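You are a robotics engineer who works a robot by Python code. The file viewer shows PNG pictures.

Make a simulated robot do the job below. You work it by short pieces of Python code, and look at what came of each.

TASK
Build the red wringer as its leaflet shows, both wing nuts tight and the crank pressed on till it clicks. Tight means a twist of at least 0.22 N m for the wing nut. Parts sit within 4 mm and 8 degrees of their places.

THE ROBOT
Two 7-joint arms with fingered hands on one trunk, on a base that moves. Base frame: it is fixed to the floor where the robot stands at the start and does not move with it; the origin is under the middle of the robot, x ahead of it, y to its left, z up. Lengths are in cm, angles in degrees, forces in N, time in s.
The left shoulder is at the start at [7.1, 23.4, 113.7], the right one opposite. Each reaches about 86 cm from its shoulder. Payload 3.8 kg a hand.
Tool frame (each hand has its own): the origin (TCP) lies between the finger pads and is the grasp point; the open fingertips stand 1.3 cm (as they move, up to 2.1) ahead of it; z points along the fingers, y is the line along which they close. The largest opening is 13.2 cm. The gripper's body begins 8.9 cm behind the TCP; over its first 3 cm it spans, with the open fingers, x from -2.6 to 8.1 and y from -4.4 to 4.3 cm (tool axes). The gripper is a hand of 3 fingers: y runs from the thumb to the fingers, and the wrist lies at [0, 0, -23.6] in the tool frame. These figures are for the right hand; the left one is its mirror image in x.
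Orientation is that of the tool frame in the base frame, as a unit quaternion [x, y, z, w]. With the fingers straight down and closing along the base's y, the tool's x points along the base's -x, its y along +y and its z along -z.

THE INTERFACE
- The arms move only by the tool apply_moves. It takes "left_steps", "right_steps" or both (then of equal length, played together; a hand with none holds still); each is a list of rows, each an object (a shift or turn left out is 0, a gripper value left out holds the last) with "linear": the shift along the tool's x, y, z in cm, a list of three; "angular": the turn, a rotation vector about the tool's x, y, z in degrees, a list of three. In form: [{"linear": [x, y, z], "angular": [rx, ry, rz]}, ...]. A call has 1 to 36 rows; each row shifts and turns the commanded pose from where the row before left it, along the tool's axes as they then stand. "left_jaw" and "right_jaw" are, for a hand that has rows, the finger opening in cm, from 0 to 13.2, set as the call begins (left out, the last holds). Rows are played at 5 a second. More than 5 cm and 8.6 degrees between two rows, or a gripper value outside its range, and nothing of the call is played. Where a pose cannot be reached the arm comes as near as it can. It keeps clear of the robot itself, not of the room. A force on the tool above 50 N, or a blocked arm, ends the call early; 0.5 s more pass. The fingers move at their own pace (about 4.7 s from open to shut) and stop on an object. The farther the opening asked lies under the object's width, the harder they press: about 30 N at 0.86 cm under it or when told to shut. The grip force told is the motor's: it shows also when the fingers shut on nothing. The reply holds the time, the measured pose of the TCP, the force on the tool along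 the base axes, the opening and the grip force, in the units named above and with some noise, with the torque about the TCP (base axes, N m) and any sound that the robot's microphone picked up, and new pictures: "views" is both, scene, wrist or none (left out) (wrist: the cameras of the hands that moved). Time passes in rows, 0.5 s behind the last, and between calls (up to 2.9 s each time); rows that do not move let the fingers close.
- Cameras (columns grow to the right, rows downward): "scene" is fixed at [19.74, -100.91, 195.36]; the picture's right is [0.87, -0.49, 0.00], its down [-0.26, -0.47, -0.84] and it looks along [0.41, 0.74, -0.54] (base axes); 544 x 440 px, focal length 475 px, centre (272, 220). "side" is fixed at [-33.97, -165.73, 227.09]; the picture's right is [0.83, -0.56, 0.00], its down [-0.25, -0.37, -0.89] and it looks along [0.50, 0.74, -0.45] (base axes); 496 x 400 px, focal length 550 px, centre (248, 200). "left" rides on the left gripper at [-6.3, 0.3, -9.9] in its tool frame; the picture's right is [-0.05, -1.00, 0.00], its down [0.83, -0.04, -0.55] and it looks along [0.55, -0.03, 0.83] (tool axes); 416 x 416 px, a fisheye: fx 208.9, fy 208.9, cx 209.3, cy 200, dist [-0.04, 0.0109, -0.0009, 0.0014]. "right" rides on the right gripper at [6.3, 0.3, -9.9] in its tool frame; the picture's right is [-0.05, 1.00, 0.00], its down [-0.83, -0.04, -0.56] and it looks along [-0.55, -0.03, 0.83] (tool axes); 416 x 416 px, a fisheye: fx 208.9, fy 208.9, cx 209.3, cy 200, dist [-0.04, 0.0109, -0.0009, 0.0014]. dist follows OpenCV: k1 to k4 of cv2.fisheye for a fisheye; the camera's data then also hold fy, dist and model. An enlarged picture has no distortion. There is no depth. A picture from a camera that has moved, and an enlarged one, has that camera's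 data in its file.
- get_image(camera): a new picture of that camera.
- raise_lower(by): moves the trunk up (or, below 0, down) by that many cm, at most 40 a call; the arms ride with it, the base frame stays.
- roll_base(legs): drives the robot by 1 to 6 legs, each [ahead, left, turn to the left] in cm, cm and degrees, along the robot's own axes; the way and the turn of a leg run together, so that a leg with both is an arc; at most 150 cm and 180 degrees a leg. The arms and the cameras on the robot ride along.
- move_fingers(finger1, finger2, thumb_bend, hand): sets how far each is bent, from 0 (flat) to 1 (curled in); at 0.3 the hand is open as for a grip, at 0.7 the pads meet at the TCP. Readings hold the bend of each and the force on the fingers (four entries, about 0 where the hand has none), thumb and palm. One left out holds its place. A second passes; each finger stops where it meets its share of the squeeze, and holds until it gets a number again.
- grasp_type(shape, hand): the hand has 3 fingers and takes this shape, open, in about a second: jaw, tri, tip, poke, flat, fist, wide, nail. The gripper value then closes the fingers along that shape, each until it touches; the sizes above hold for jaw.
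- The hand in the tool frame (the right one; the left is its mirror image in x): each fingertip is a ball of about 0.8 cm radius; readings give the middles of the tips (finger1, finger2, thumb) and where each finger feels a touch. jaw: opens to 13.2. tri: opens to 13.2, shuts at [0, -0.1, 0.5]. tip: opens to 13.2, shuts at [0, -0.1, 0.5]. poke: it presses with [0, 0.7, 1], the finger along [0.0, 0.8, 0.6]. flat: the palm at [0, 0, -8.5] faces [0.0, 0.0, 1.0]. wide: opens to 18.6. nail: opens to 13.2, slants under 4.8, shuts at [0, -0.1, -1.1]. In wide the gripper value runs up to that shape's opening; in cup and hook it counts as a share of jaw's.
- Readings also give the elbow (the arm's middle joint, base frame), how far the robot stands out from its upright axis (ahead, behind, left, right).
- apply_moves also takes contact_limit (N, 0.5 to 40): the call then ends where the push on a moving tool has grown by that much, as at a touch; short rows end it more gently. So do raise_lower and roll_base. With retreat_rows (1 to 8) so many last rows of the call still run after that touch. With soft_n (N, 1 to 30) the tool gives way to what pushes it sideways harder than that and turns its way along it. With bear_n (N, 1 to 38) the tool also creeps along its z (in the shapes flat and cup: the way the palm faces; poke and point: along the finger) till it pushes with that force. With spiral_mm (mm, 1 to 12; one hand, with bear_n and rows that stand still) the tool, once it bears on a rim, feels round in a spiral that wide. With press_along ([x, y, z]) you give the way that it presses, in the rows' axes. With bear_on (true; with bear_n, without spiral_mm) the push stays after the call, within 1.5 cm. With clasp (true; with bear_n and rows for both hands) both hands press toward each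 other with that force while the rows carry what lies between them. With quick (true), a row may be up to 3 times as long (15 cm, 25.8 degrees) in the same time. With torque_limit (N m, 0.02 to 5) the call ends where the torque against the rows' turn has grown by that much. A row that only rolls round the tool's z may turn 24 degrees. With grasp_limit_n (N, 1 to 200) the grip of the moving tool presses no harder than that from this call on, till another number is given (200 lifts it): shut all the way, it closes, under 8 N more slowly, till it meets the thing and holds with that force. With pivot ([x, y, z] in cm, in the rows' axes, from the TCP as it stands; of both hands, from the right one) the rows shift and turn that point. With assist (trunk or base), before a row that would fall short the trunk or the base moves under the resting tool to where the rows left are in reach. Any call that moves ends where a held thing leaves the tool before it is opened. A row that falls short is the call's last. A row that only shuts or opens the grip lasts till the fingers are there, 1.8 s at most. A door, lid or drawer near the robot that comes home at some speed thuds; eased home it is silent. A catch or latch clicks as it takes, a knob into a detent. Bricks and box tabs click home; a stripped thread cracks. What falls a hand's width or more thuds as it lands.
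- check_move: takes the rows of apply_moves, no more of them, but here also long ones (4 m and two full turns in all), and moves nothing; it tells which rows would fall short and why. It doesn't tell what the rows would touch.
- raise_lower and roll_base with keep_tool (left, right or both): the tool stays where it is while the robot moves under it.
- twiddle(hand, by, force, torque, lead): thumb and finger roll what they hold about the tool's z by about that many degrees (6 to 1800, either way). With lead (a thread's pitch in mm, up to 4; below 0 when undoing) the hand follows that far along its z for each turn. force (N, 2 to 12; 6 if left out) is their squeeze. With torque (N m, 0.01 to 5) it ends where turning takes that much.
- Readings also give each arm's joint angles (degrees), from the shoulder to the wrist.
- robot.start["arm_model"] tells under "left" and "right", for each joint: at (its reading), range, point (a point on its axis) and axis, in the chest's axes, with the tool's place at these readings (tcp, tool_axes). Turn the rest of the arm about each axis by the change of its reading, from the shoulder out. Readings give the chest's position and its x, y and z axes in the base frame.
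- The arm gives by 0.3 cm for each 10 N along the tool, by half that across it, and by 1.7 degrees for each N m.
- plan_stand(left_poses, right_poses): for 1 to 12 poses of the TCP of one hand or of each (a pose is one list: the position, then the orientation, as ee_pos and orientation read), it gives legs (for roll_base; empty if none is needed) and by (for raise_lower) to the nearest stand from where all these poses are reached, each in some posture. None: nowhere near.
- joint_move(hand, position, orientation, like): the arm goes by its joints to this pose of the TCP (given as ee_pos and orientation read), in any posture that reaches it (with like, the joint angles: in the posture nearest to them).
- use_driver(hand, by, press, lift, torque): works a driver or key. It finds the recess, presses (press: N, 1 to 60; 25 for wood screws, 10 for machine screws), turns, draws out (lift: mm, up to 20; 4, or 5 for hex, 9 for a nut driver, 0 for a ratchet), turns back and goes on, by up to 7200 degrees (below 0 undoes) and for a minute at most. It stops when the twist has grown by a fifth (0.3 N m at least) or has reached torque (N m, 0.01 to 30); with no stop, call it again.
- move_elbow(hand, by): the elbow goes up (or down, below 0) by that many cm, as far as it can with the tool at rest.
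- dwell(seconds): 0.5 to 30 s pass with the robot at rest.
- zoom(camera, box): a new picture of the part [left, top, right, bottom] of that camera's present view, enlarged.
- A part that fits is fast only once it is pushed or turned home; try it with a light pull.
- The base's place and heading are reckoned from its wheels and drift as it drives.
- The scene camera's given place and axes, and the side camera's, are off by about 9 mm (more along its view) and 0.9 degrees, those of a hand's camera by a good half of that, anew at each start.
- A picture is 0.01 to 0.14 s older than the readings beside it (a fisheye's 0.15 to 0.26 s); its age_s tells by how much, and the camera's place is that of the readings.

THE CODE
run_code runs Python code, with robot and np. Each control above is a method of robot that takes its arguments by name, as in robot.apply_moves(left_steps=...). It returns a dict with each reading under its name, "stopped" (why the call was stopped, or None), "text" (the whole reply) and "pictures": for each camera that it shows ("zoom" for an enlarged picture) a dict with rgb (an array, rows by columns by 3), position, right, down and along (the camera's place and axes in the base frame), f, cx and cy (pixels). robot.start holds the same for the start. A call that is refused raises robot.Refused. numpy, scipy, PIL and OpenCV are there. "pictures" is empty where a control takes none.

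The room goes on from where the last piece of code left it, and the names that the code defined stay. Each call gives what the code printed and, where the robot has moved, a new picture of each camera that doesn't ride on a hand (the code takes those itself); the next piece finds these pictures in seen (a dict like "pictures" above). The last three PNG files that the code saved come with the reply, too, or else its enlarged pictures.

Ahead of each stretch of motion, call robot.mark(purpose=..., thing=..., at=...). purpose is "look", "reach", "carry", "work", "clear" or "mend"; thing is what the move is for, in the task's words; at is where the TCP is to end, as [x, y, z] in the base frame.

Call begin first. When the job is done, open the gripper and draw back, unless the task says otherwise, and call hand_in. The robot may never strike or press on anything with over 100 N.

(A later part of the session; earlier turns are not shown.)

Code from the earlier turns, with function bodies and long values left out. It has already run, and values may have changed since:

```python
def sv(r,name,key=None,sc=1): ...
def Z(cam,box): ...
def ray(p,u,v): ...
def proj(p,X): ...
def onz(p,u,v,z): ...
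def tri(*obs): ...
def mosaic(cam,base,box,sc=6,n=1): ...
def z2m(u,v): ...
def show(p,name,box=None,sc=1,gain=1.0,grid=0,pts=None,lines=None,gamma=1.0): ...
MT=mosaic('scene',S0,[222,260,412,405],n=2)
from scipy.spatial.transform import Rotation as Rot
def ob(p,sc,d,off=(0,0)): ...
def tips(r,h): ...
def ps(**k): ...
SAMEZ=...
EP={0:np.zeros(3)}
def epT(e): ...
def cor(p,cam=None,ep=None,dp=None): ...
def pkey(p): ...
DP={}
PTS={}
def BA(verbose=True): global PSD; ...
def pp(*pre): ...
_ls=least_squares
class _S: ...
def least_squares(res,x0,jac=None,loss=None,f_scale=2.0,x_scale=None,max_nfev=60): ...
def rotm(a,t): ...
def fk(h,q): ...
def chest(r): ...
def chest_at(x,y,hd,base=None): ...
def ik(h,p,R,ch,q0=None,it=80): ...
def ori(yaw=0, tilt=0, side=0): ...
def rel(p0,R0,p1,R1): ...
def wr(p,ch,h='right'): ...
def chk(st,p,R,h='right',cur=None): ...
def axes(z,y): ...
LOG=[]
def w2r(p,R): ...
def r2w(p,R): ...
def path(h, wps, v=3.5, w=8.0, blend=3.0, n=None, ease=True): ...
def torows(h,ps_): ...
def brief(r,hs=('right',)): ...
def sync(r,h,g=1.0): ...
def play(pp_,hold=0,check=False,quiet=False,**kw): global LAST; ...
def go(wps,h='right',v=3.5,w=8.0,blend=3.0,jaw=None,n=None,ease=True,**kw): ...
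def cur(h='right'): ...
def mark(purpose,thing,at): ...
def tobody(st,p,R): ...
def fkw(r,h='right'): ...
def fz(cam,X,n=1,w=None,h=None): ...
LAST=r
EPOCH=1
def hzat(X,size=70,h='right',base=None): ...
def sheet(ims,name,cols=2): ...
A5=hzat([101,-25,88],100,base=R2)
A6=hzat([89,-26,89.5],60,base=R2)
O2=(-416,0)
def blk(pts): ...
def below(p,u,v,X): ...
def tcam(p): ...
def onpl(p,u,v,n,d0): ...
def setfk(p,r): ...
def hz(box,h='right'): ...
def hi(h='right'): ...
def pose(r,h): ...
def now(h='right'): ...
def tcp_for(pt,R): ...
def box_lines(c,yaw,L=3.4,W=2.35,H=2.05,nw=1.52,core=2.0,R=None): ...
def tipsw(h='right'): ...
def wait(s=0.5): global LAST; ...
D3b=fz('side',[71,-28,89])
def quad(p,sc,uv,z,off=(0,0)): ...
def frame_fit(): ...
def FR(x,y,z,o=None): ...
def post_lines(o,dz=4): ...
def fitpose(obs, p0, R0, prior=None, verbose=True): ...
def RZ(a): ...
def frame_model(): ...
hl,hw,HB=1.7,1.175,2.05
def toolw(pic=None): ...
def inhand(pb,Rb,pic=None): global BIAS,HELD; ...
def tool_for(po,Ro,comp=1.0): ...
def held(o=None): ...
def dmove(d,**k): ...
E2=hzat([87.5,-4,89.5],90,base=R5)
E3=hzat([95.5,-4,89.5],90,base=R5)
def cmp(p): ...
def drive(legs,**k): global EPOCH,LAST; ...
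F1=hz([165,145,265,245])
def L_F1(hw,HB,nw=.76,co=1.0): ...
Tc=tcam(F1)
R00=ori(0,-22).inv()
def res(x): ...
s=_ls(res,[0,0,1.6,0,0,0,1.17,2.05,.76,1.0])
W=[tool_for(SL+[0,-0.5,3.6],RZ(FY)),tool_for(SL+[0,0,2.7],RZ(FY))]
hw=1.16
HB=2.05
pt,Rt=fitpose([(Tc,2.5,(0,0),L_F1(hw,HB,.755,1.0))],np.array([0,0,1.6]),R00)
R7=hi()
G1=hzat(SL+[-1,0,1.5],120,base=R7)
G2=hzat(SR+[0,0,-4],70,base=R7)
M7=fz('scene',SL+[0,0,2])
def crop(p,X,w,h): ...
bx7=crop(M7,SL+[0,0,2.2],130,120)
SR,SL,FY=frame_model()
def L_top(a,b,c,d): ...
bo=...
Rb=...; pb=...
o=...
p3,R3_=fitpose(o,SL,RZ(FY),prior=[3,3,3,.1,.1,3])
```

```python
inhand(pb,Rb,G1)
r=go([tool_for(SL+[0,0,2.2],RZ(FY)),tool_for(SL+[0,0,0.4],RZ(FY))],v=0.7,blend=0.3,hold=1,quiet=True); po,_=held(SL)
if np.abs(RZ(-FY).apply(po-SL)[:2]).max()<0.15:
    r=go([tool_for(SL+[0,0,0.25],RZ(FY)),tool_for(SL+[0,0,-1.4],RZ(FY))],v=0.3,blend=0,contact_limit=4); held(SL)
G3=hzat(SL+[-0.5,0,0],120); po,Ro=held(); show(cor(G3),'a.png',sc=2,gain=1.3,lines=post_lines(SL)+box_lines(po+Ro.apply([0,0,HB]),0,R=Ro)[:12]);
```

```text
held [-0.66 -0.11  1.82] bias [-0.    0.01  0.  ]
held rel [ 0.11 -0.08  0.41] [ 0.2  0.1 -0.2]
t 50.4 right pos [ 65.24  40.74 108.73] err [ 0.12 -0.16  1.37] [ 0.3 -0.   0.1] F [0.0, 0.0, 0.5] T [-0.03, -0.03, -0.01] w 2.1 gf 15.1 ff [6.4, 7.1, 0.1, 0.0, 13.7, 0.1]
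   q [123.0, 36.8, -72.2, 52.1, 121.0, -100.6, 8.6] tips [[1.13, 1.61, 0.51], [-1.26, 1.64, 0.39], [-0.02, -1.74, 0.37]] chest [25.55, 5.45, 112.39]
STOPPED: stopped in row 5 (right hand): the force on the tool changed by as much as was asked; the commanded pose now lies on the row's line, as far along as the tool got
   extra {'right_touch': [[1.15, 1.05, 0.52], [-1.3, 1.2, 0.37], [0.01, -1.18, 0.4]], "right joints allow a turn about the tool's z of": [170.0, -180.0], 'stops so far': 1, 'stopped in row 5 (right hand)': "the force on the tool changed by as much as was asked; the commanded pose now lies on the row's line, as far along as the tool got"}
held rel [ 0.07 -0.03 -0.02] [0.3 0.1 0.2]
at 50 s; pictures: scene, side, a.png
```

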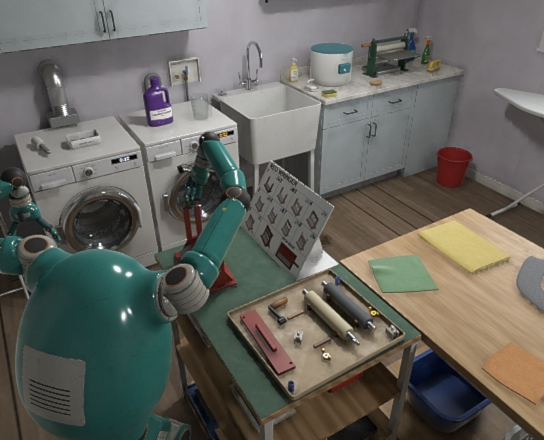

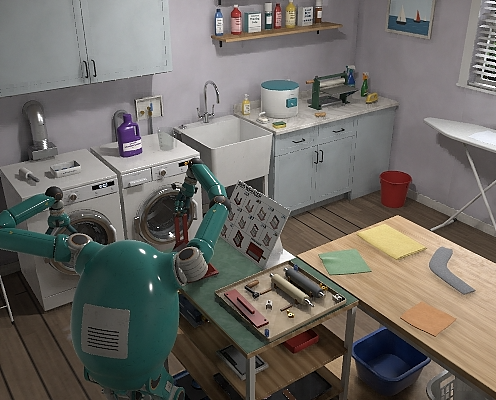

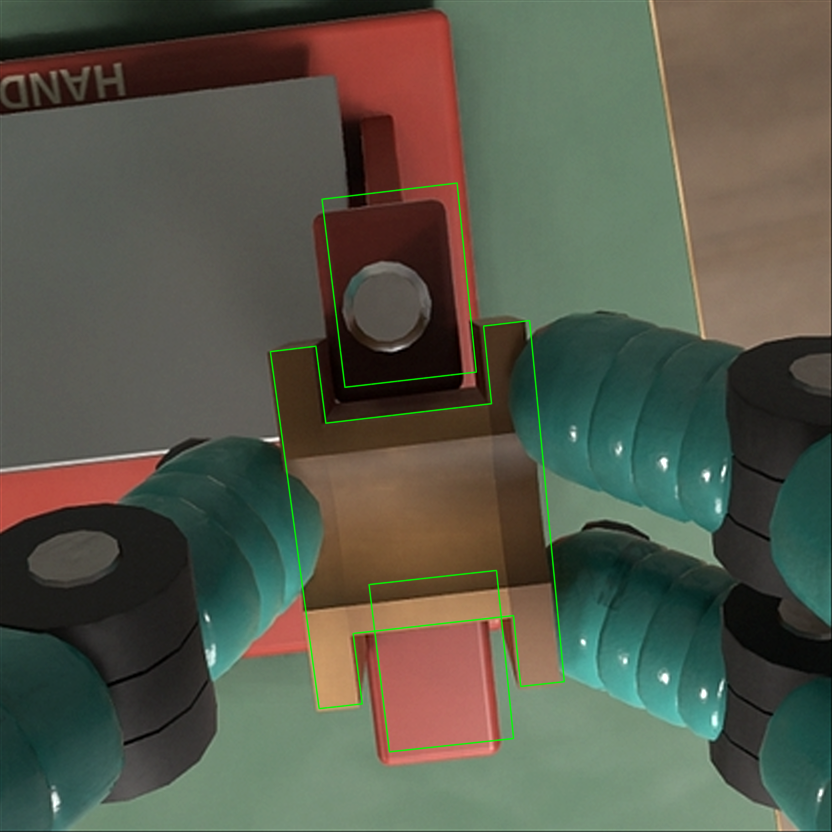

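```python
print([ (r_['chest position'],round(np.degrees(np.arcsin(-r_['chest axes'][0][2])),2)) for r_ in LOG[-5:]])
_chest=chest
def setchest(r):
    global CHREF
    c,C=_chest(r); CHREF=c-30*C[:,2]
def chest(r):
    c,C=_chest(r); c2=CHREF+30*C[:,2]
    if np.linalg.norm(c2-c)>0.5: print('!! chest moved',(c-c2).round(2)); return c,C
    return c2,C
setchest(LOG[-3]); sync(LAST,'right'); held(SL)
def drive(legs,**k):
    global LAST,EPOCH
    r=robot.roll_base(legs=legs,**k); LAST=r; EP[EPOCH+1]=EP[EPOCH].copy(); EPOCH+=1; setchest(r)
    for h in('left','right'): sync(r,h)
    brief(r); print(r['robot x, y, heading']); return r
setfk(G3,LAST)
o=[(cor(G3),2,(0,0),[((-3,-.69,0),312,214),((-3,.69,0),444,198),((3,-.69,0),379,768),((3,.69,0),503,756),((-2.04,0,2),387,306)])]
p3,R3_=fitpose(o,SL,RZ(FY),prior=[3,3,.1,.1,.1,3]); print('frame shift',RZ(-FY).apply(p3-SL).round(2),np.degrees((RZ(-FY)*R3_).as_rotvec()).round(1))
BIAS=(SL-p3)*[1,1,0]; held(SL)
r=go([tool_for(SL+[0,0,0.1],RZ(FY)),tool_for(SL+[0,0,-1.4],RZ(FY))],v=0.25,blend=0,contact_limit=4); held(SL);
```

```text
[([26.24, 7.29, 112.18], np.float64(20.85)), ([26.23, 7.29, 112.22], np.float64(20.79)), ([25.44, 5.56, 112.34], np.float64(20.79)), ([25.53, 5.45, 112.4], np.float64(20.76)), ([25.55, 5.45, 112.39], np.float64(20.78))]
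held rel [-0.05  0.06 -0.07] [0.3 0.1 0.2]
fit rms 0.43 max 0.8 sd [0.01 0.01 0.04 0.1  0.1  0.19]
frame shift [ 0.02 -0.04  0.13] [-0. -0. -0.]
held rel [-0.06  0.08 -0.07] [0.3 0.1 0.2]
t 52.6 right pos [ 65.22  40.79 107.25] err [ 0.04  0.03 -0.11] [-0.5 -0.2 -0.3] F [-0.5, -0.1, -0.9] T [-0.02, 0.0, -0.02] w 2.1 gf 15.4 ff [6.2, 6.9, 0.1, 0.0, 13.2, 0.1]
   q [121.7, 36.9, -72.4, 53.4, 120.2, -99.7, 9.4] tips [[1.13, 1.61, 0.51], [-1.26, 1.64, 0.39], [-0.02, -1.74, 0.37]] chest [25.54, 5.46, 112.39]
   extra {'right_touch': [[1.09, 1.1, 0.58], [-1.18, 1.2, 0.42], [0.01, -1.27, 0.41]], "right joints allow a turn about the tool's z of": [170.0, -180.0], 'stops so far': 1}
held rel [ 0.04  0.02 -1.51] [-0.5 -0.2 -0.3]
at 53 s; pictures: scene, side
```

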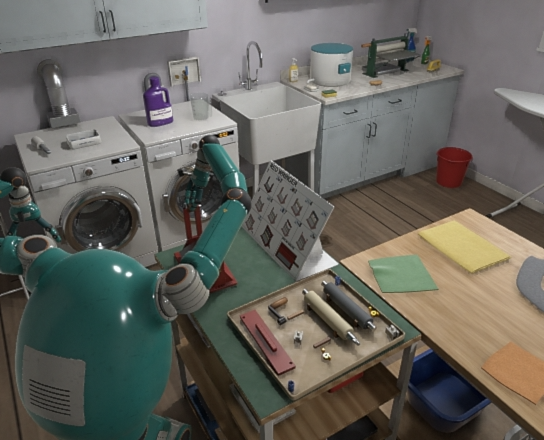

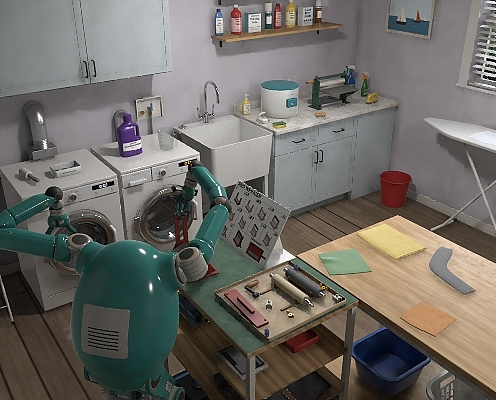

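```python
p,R=tool_for(SL+[0,0,-9.65],RZ(FY),comp=0)
print(R.inv().apply(np.array([FR(3,0,0,SL),FR(1.1,0,0,SL),FR(-1.65,0,2,SL),FR(-2.45,0,2,SL)])-p).round(2))
r=go([tool_for(SL+[0,0,-9.65],RZ(FY),comp=0.5)],v=0.6,contact_limit=4); held(SL)
if not r['stopped']:
    mark('clear','second brown bearing block',[67,36,113])
    r=go([],jaw=3.6,hold=1)
def cylfit(obs,x0):
    def res(x):
        a=np.array([x[0],-13,x[1]]); u=RZ(x[2]).apply([0,1,0]); o_=[]
        for p,sc,off,L in obs:
            C=cor(p)
            for uv in L:
                o,d=ray(C,uv[0]/sc+off[0],uv[1]/sc+off[1]); n=np.cross(d,u); o_.append(abs((a-o)@n)/np.linalg.norm(n)-x[3])
        return o_
    s=_ls(res,x0); print(s.x.round(2),np.round(s.fun,2)); return s.x
N=(0,0)
cr=cylfit([(MT,1.5,N,[(825,290),(1180,622),(745,372),(1090,708)]),(A6,2,O2,[(1143,0),(1214,445),(877,580)]),(A5,2,N,[(98,0),(212,720),(0,390),(97,768)]),(E2,2,N,[(290,510),(468,830),(610,317),(830,715)])],[88,89.5,0,2.1])
dk=cylfit([(MT,1.5,N,[(995,207),(1355,525),(918,290),(1272,617)]),(A5,2,N,[(417,0),(427,625),(194,0),(277,685)]),(E3,2,O2,[(990,520),(1118,830),(1390,420),(1560,830)])],[95.5,89.5,0,2.1])
def oncyl(p,sc,off,uv,x,rad):
    a=np.array([x[0],-13,x[1]]); u=RZ(x[2]).apply([0,1,0]); o,d=ray(cor(p),uv[0]/sc+off[0],uv[1]/sc+off[1]); P=np.eye(3)-np.outer(u,u); A=P@d; B=P@(o-a)
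    disc=(A@B)**2-(A@A)*(B@B-rad**2); t=(-(A@B)-np.sqrt(max(disc,0)))/(A@A); return round(float((o+t*d-a)@u),2)
print('dark axle ends',oncyl(E3,2,O2,(1069,196),dk,0),oncyl(MT,1.5,N,(1372,623),dk,0),'body',oncyl(E3,2,O2,(1170,441),dk,1.0),oncyl(MT,1.5,N,(1318,570),dk,1.0))
print('cream tip',oncyl(MT,1.5,N,(1232,759),cr,0),oncyl(D3b,2.5,N,(1146,274),cr,0),'shoulder',oncyl(A6,2,O2,(1078,700),cr,1.0),'body',oncyl(E2,2,N,(450,420),cr,1.0),oncyl(MT,1.5,N,(1133,658),cr,1.0),oncyl(A6,2,O2,(1060,545),cr,cr[3]-0.2))
```

```text
[[ 0.12  0.27 -8.24]
 [ 1.89  0.15 -7.55]
 [ 5.18  0.01 -8.4 ]
 [ 5.92 -0.04 -8.11]]
t 56.4 right pos [65.2  40.77 99.21] err [0.05 0.02 0.05] [-0.4 -0.  -0.2] F [0.3, 1.9, 1.0] T [-0.01, 0.02, 0.02] w 2.03 gf 15.2 ff [6.9, 7.7, 0.0, 0.0, 13.1, 0.1]
   q [114.2, 38.4, -74.3, 61.1, 117.6, -91.1, 9.3] tips [[1.26, 1.63, 0.39], [-1.26, 1.64, 0.39], [-0.01, -1.91, 0.36]] chest [25.55, 5.47, 112.41]
   extra {'right_touch': [[1.11, 0.95, 0.4], [-1.22, 1.2, 0.45], [-0.01, -1.28, 0.45]], "right joints allow a turn about the tool's z of": [170.0, -180.0], 'stops so far': 1}
held rel [ 0.02  0.   -9.54] [-0.1  0.  -0.1]
t 57.8 right pos [65.12 40.71 99.11] err [-0.04 -0.03 -0.05] [-0.5  0.  -0.1] F [0.1, -0.7, -0.6] T [0.0, 0.01, 0.0] w 3.44 gf 0.2 ff [0.0, 0.0, 0.1, 0.0, 0.0, 0.1]
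   q [114.1, 38.4, -74.3, 61.3, 117.6, -91.1, 9.4] tips [[1.19, 2.48, 0.42], [-1.19, 2.6, 0.42], [0.02, -2.66, 0.4]] chest [25.54, 5.46, 112.41]
   extra {'left_mean force': [0.02, -0.05, -0.05], 'right_mean force': [0.61, 0.68, 0.31], "right joints allow a turn about the tool's z of": [170.0, -180.0], 'stops so far': 1}
[87.36 89.06  2.7   2.19] [-0.15 -0.07 -0.02 -0.15  0.02 -0.02  0.05  0.15 -0.01  0.04  0.03 -0.    0.05 -0.03  0.11]
[95.19 89.33  2.52  2.15] [-0.05 -0.02  0.   -0.02 -0.01 -0.03 -0.01 -0.05 -0.06  0.14  0.08  0.02]
dark axle ends 11.57 -14.11 body 9.04 -11.86
cream tip -16.33 -16.34 shoulder -14.36 body 8.62 -11.77 -11.88
at 58 s; pictures: scene, side
```

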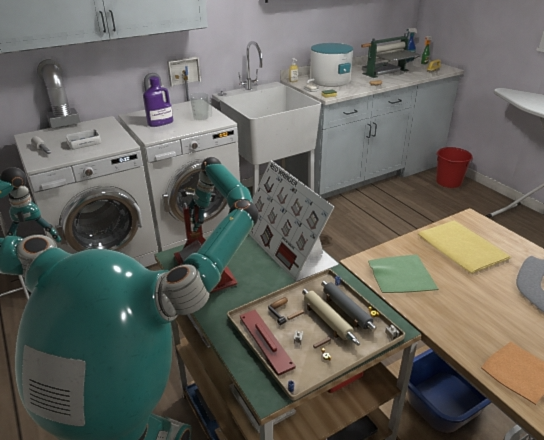

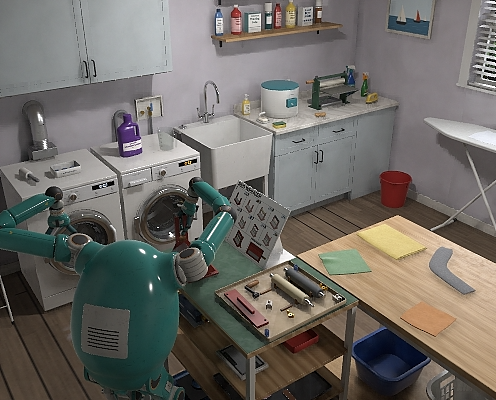

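```python
p,R=cur()
r=go([(p+[0.5,0,8],R),(p+[1,-0.3,12.5],R)],quiet=True)
u=RZ(cr[2]).apply([0,1,0]); CC=np.array([cr[0],-13,89.25])-1.6*u
RR=ori(cr[2]-90); G=tcp_for(CC-[0,0,0.15],RR)
mark('reach','cream roller',G)
W=[([72,30,114],ori(-20,-15)),([80,0,107],ori(-70,-3)),(G+[0,0,6],RR)]
go(W,check=True,blend=6,v=4)
r=go(W,blend=6,v=4,jaw=5.5,hold=1)
R8=hi(); M8=fz('scene',SL+[0,-8,-8])
def cyl_lines(p,c,u,segs):
    L=[]; o=p['position']
    for s0,s1,rad in segs:
        v=(o-c)-u*((o-c)@u); D=np.linalg.norm(v); v=v/D; w=np.cross(u,v); a=np.arccos(min(1,rad/D))
        for sg in(-1,1):
            e=rad*(np.cos(a)*v+sg*np.sin(a)*w); L.append((c+s0*u+e,c+s1*u+e))
        for s in(s0,s1):
            P=[c+s*u+rad*(np.cos(t)*v+np.sin(t)*w) for t in np.linspace(-a,a,13)]; L+=list(zip(P,P[1:]))
    return L
RSEG=[(-10.15,10.15,2.15),(10.15,12.7,1.0),(-12.7,-10.15,1.0)]
show(cor(R8),'a.png',sc=2.5,lines=cyl_lines(cor(R8),CC,u,RSEG)); show(cor(M8),'b.png',sc=2,lines=post_lines(SL)+post_lines(SR)+box_lines(FR(0,0,-13.15+2.05,SL),FY)[:12],gain=1.3);
```

```text
{'right_steps': 18} every row is in reach
right fingertips at the last pose, as now bent (base frame): [[89.7, -14.7, 95.3], [89.7, -17.1, 95.3], [84.4, -16.0, 95.4]]
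t 63.3 right pos [ 87.43 -14.76  95.75] err [-0.06 -0.16  0.22] [-0.3 -0.2  0.1] F [-0.1, 0.2, 0.2] T [-0.04, 0.0, 0.01] w 5.46 gf 0.0 ff [0.1, 0.0, 0.1, 0.0, 0.1, 0.0]
   q [104.0, 122.8, -91.5, 102.4, 105.9, -82.2, 40.5] tips [[1.26, 3.59, 0.49], [-1.13, 3.61, 0.52], [-0.02, -3.67, 0.43]] chest [25.35, 5.39, 112.39]
   extra {"right joints allow a turn about the tool's z of": [130.0, -210.0], 'stops so far': 1}
at 63 s; pictures: scene, side, a.png, b.png
```

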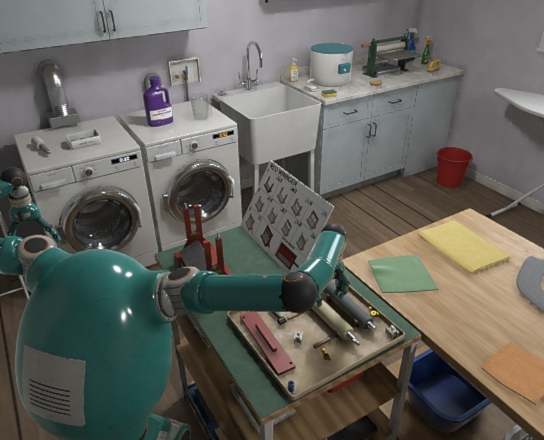

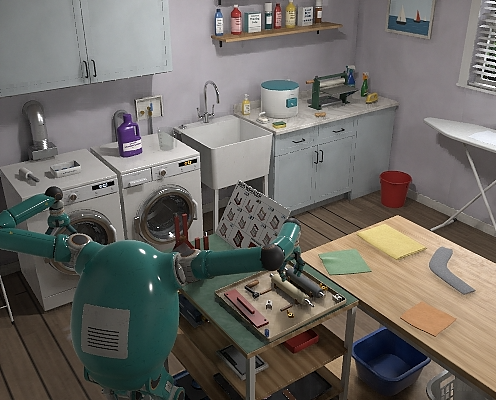

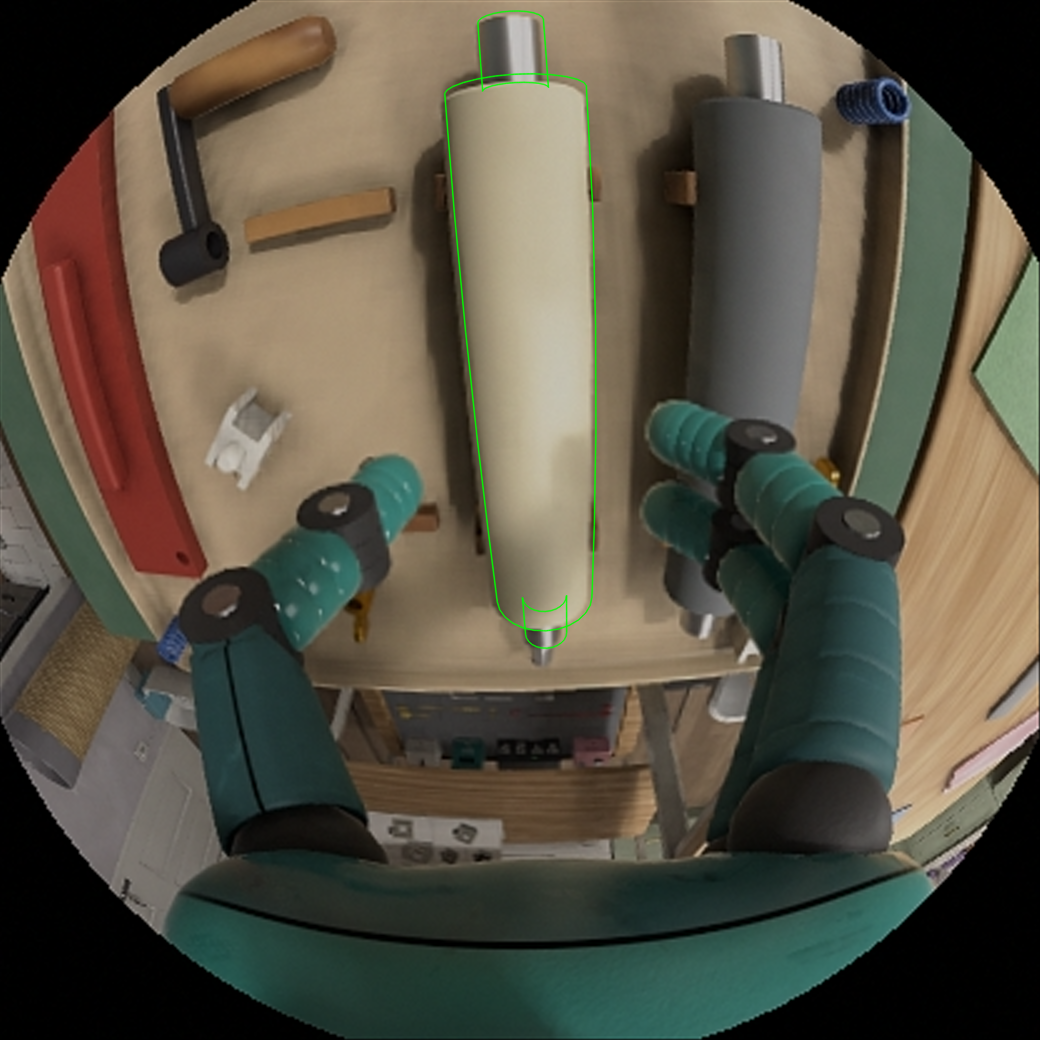

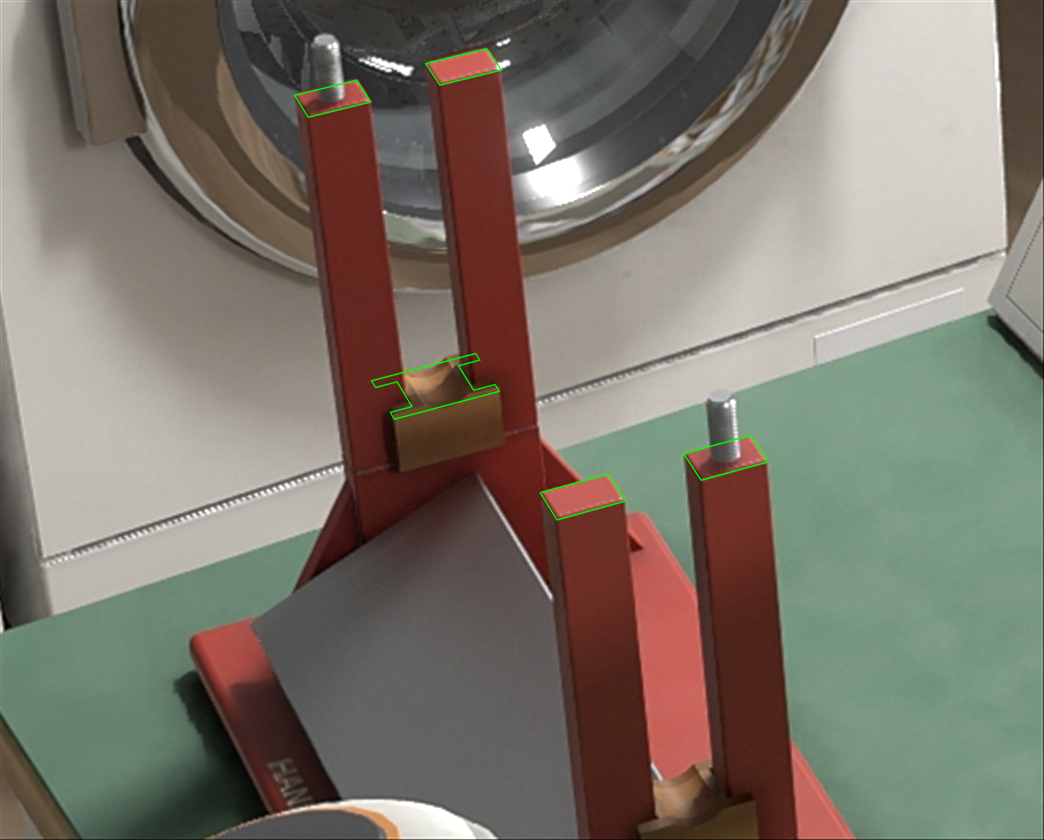

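```python
H1=hzat(CC+11*u,70,base=R8); H2=hzat(CC-12*u,60,base=R8); H3=hzat(PTS['w1'],60,base=R8); H4=hzat([75,-5,88],110,base=R8); H5=hzat([97.5,-3,89.3],90,base=R8)
r=go([(cmp(G),RR)],v=1.2,contact_limit=5)
if not r['stopped']:
    r=go([],jaw=3.0,hold=2,grasp_limit_n=28)
sheet([show(p,None,sc=2) for p in (H1,H2)],'a.png'); sheet([show(p,None,sc=2) for p in (H3,H5)],'b.png'); show(H4,'c.png',sc=2.5,gain=1.3);
```

```text
t 66.2 right pos [ 87.42 -14.47  89.59] err [-0.12 -0.04  0.28] [-0.4 -0.1  0.2] F [1.3, 0.3, 0.4] T [-0.02, 0.0, -0.01] w 5.46 gf 0.0 ff [0.0, 0.0, 0.0, 0.0, 0.1, 0.0]
   q [98.7, 120.1, -97.3, 103.7, 104.7, -70.6, 41.3] tips [[1.26, 3.59, 0.49], [-1.13, 3.61, 0.52], [-0.02, -3.67, 0.43]] chest [25.36, 5.38, 112.39]
   extra {"right joints allow a turn about the tool's z of": [130.0, -210.0], 'stops so far': 1}
t 67.2 right pos [ 87.4  -14.49  89.55] err [-0.15 -0.06  0.23] [-0.3 -0.2  0. ] F [-1.9, 0.3, 0.0] T [0.01, -0.02, -0.02] w 3.94 gf 28.4 ff [12.2, 12.2, 0.0, 0.0, 26.0, 0.0]
   q [98.7, 120.2, -97.4, 103.8, 104.7, -70.4, 41.4] tips [[1.19, 2.72, 0.54], [-1.21, 2.75, 0.52], [0.06, -2.83, 0.36]] chest [25.35, 5.38, 112.39]
   extra {'left_mean force': [-0.06, -0.21, -0.07], 'right_mean force': [-0.88, -0.02, 0.05], 'right_touch': [[1.06, 2.2, 0.49], [-1.14, 2.23, 0.43], [0.03, -2.21, 0.42]], "right joints allow a turn about the tool's z of": [130.0, -210.0], 'stops so far': 1}
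at 67 s; pictures: scene, side, a.png, b.png, c.png
```

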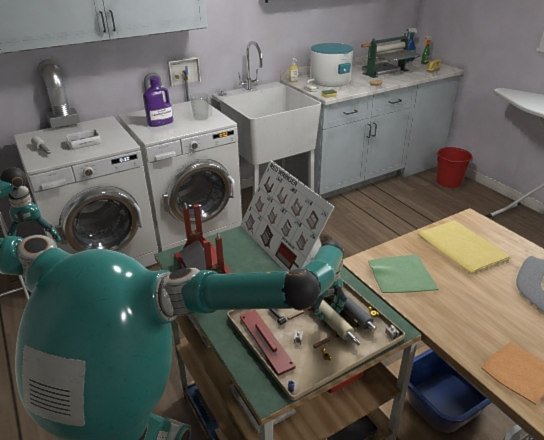

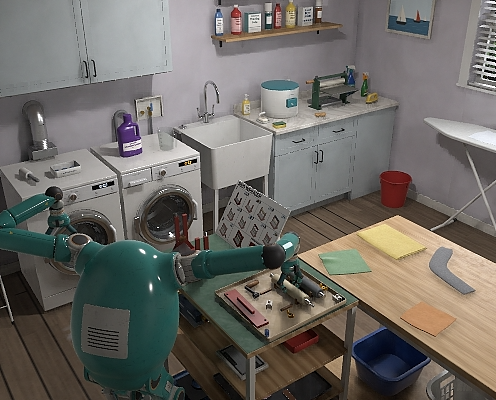

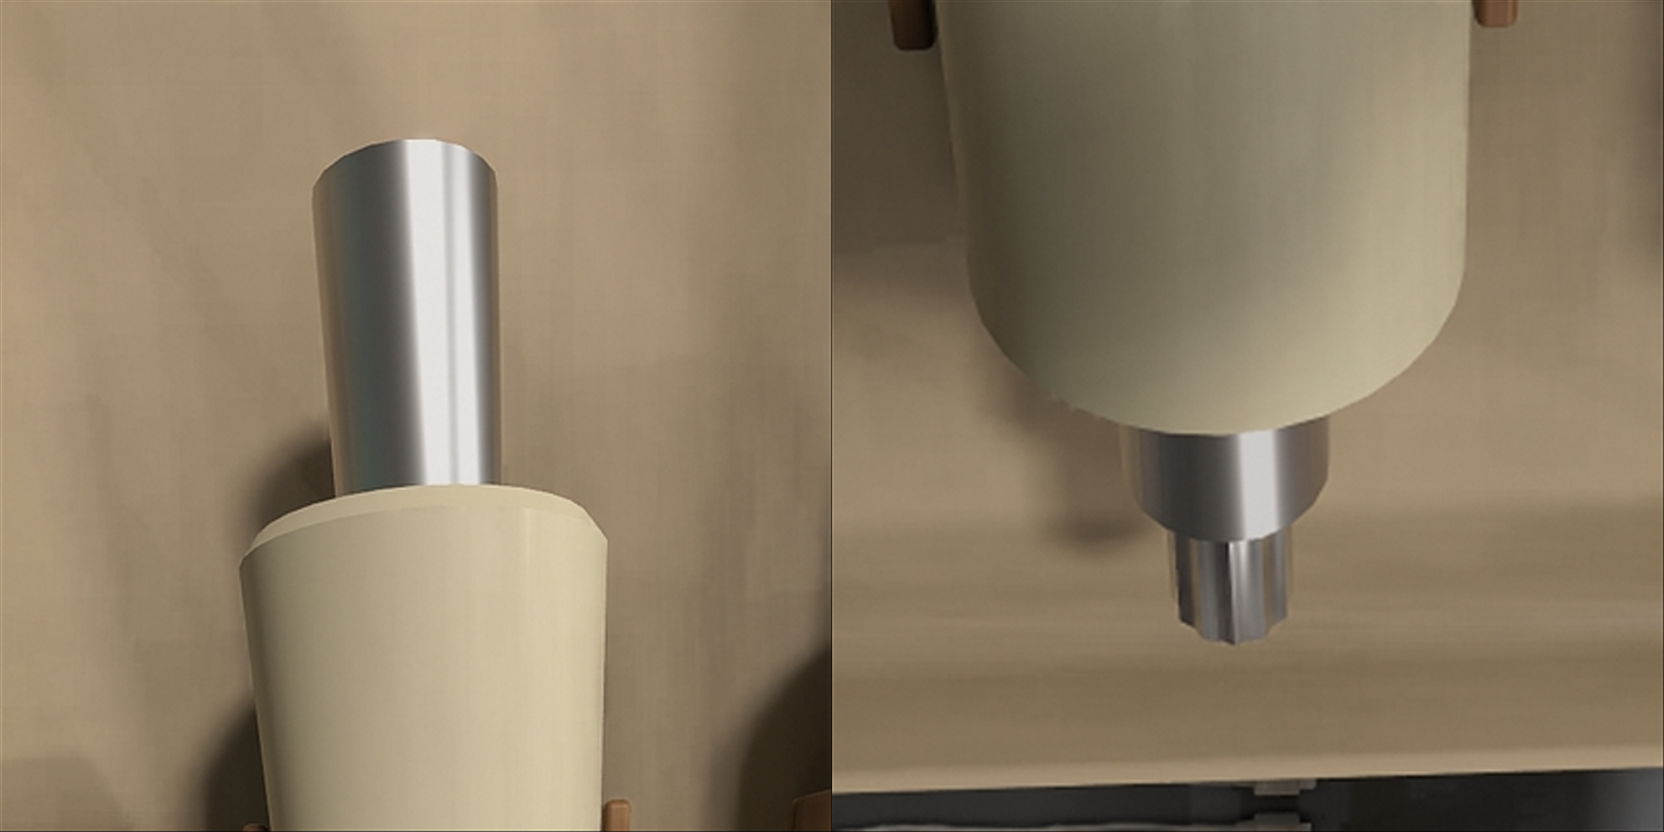

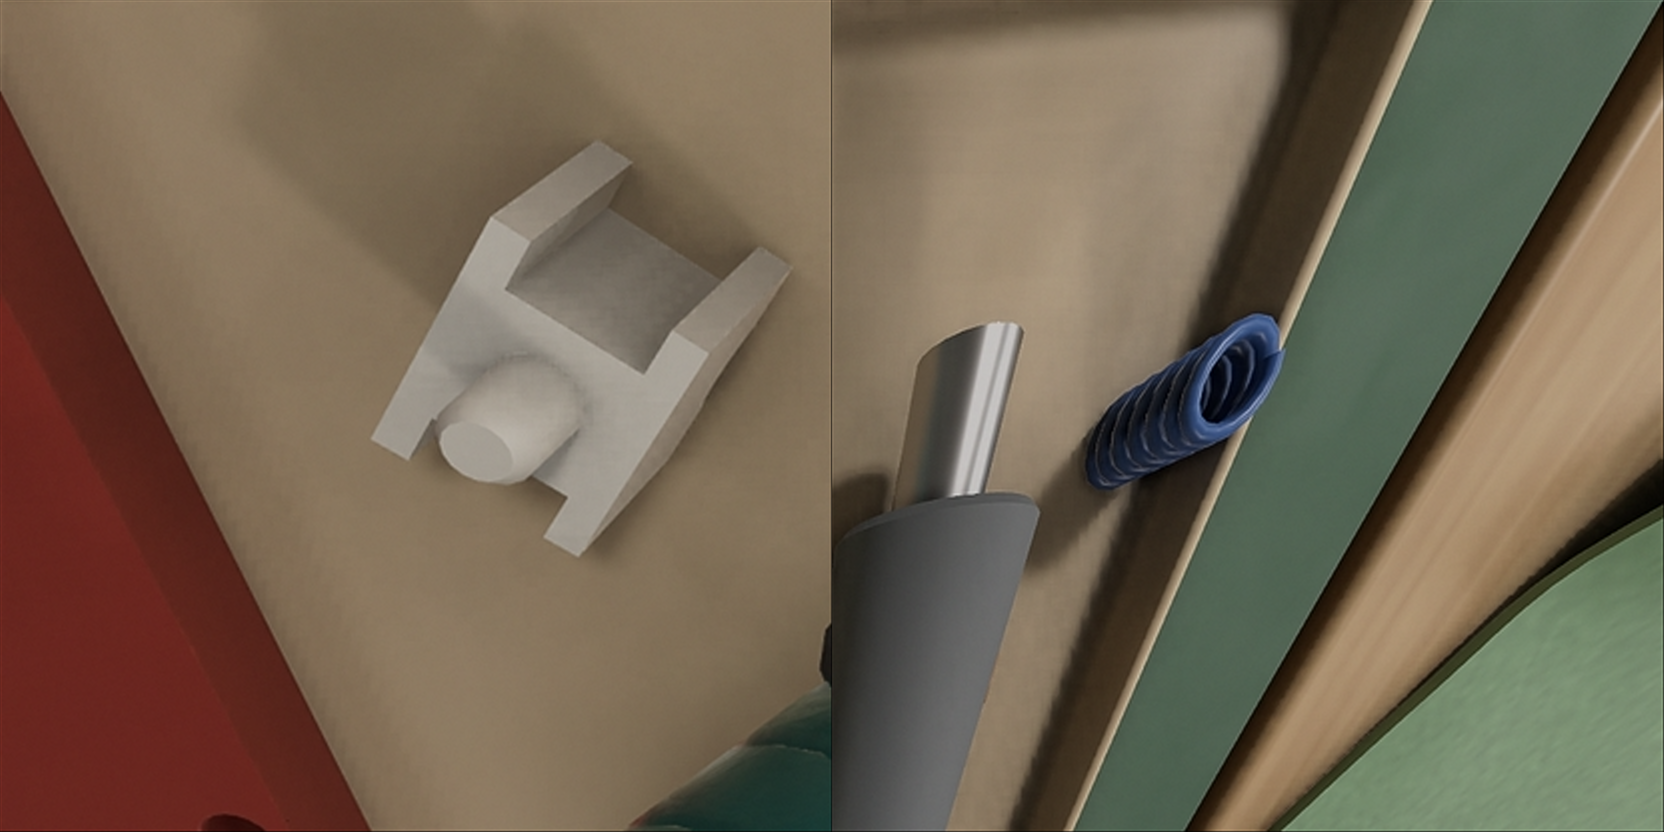

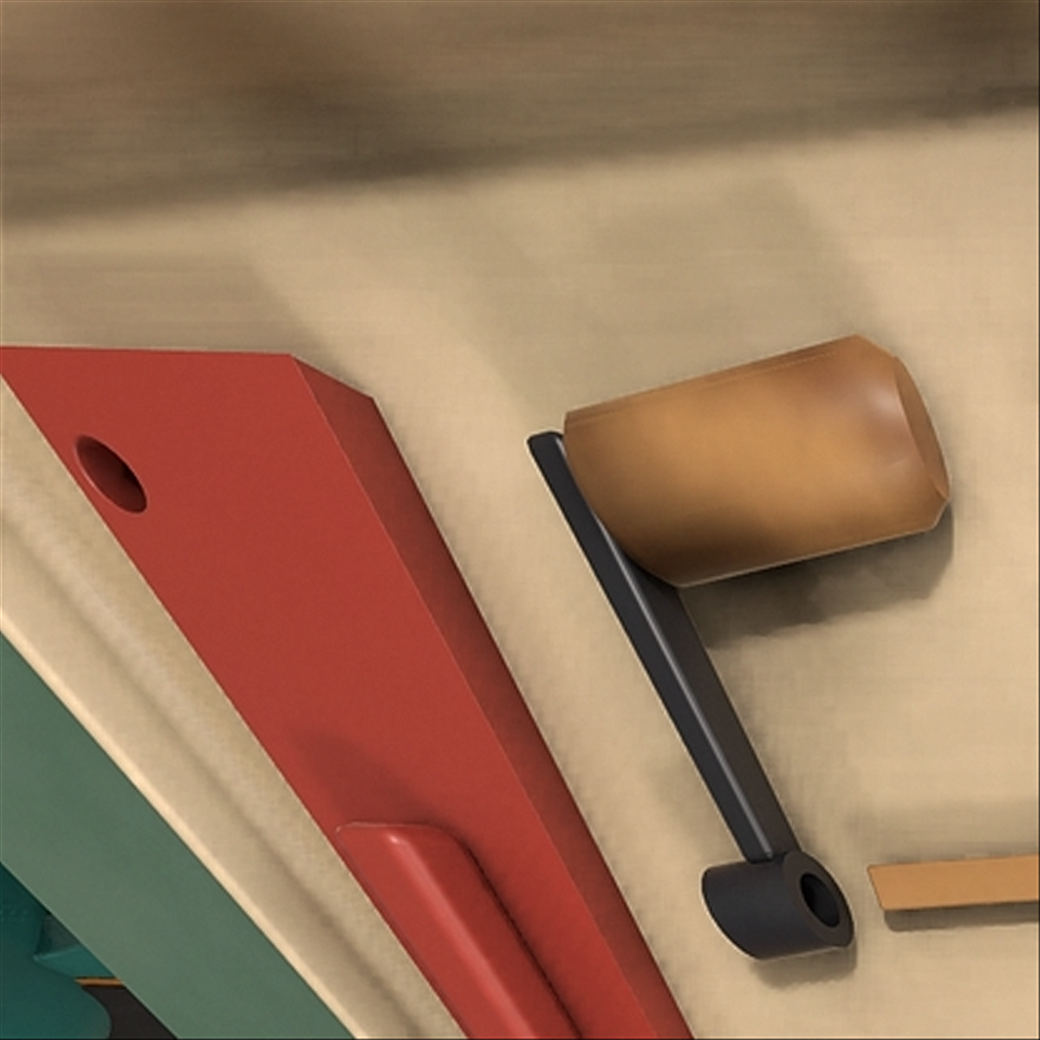

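```python
ob(H3,2,dict(w1a=(492,218),w1b=(709,352),w1c=(579,557),w1d=(371,439),w1=(477,451))); ob(H5,2,dict(sp2=(1238,375)),O2); ob(H4,2.5,dict(h1=(111,473),b2=(293,355)))
BA(); SR,SL,FY=frame_model(); print({round(float(k[1]),1):v.round(2) for k,v in DP.items()})
MID=(SR+SL)/2
mark('carry','cream roller',MID-[0,0,10.3])
p,R=cur(); RM=ori(FY-90)
W=[(p+[0,0,5],R),([83,-11,101],R),([74,0,112],ori(-90)),([66,22,113.5],RM),(MID+[0,0,5.5],RM),(MID+[0,0,3.7],RM)]
go(W,check=True,blend=3)
r=go(W,blend=3,hold=2)
R9=hi(); I1=hzat(SL+[0,0,2],90,base=R9); I2=hzat(SR+[0,0,1],90,base=R9); M9=fz('scene',MID+[0,0,2]); 
show(cor(R9),'a.png',sc=2.2,lines=post_lines(SL)+post_lines(SR)); sheet([show(p,None,sc=2,gain=1.2) for p in (I1,I2)],'b.png'); show(M9,'c.png',sc=2.5,gain=1.3);
```

```text
cost 122.7 776 378
  res k2d ('scene', np.float64(19.74)) [ 2.  -0.2]
  res k1a ('right', np.float64(29.05)) [ 1.9 -0. ]
  res sL2 ('right', np.float64(29.05)) [-1.9  0.7]
  res w1c ('right', np.float64(74.61)) [-2.2 -0.8]
  res w1d ('right', np.float64(63.29)) [-0.1 -2.2]
  res w1a ('right', np.float64(63.29)) [ 0.3 -3.4]
scene [-0.19 -0.05 -1.67 -0.63 -0.07  0.73] [0.16 0.14 0.15 0.05 0.07 0.05]
side [ 0.05 -0.02  0.25  0.46 -0.18  0.22] [0.24 0.2  0.25 0.05 0.07 0.05]
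left [ 0.18  0.03  0.64  0.92 -0.72  0.01] [0.14 0.17 0.15 0.25 0.17 0.16]
right [-0.18  0.1  -0.66  0.15 -0.6   0.21] [0.05 0.06 0.06 0.06 0.06 0.06]
ep 1 [-0.03  0.89  0.57] [0.07 0.09 0.08]
ep 2 [-0.03  1.02  1.  ] [0.08 0.1  0.09]
frame [63.53 17.87 -3.99  1.09  2.99  0.68 22.97] rms 0.016
{48.4: array([-0.  , -0.01, -0.01,  0.02, -0.02, -0.01]), 29.1: array([ 0.02, -0.01,  0.05,  0.03, -0.15, -0.  ]), 74.6: array([ 0.02,  0.01, -0.04, -0.03, -0.04,  0.01]), 76.3: array([ 0.  , -0.04,  0.02,  0.  , -0.04, -0.  ]), 55.3: array([-0.  ,  0.04, -0.01, -0.18,  0.06, -0.01]), 95.6: array([-0.03,  0.02,  0.01,  0.02,  0.02, -0.02]), 63.3: array([ 0.  , -0.03, -0.  ,  0.03,  0.01, -0.05]), 87.2: array([-0.  ,  0.03, -0.  ,  0.05,  0.03,  0.02])}
{'right_steps': 20} every row is in reach
right fingertips at the last pose, as now bent (base frame): [[67.5, 29.3, 110.0], [67.3, 26.9, 110.0], [61.9, 28.6, 110.2]]
t 71.7 right pos [ 64.29  29.46 110.45] err [-0.03  0.13 -0.07] [-0.2 -0.1  0. ] F [0.2, -0.4, -6.1] T [0.06, -0.02, 0.0] w 3.92 gf 28.1 ff [13.2, 13.1, 0.1, 0.1, 26.0, 0.1]
   q [128.3, 55.0, -73.7, 92.6, 113.8, -101.4, 115.7] tips [[1.19, 2.72, 0.54], [-1.21, 2.75, 0.52], [-0.01, -2.64, 0.4]] chest [25.54, 5.42, 112.13]
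   extra {'left_mean force': [0.33, -0.22, 0.05], 'right_mean force': [-0.15, 0.17, -6.74], 'right_touch': [[1.19, 2.2, 0.49], [-1.14, 2.16, 0.45], [0.0, -2.23, 0.41]], "right joints allow a turn about the tool's z of": [60.0, -290.0], 'stops so far': 1}
at 72 s; pictures: scene, side, a.png, b.png, c.png
```

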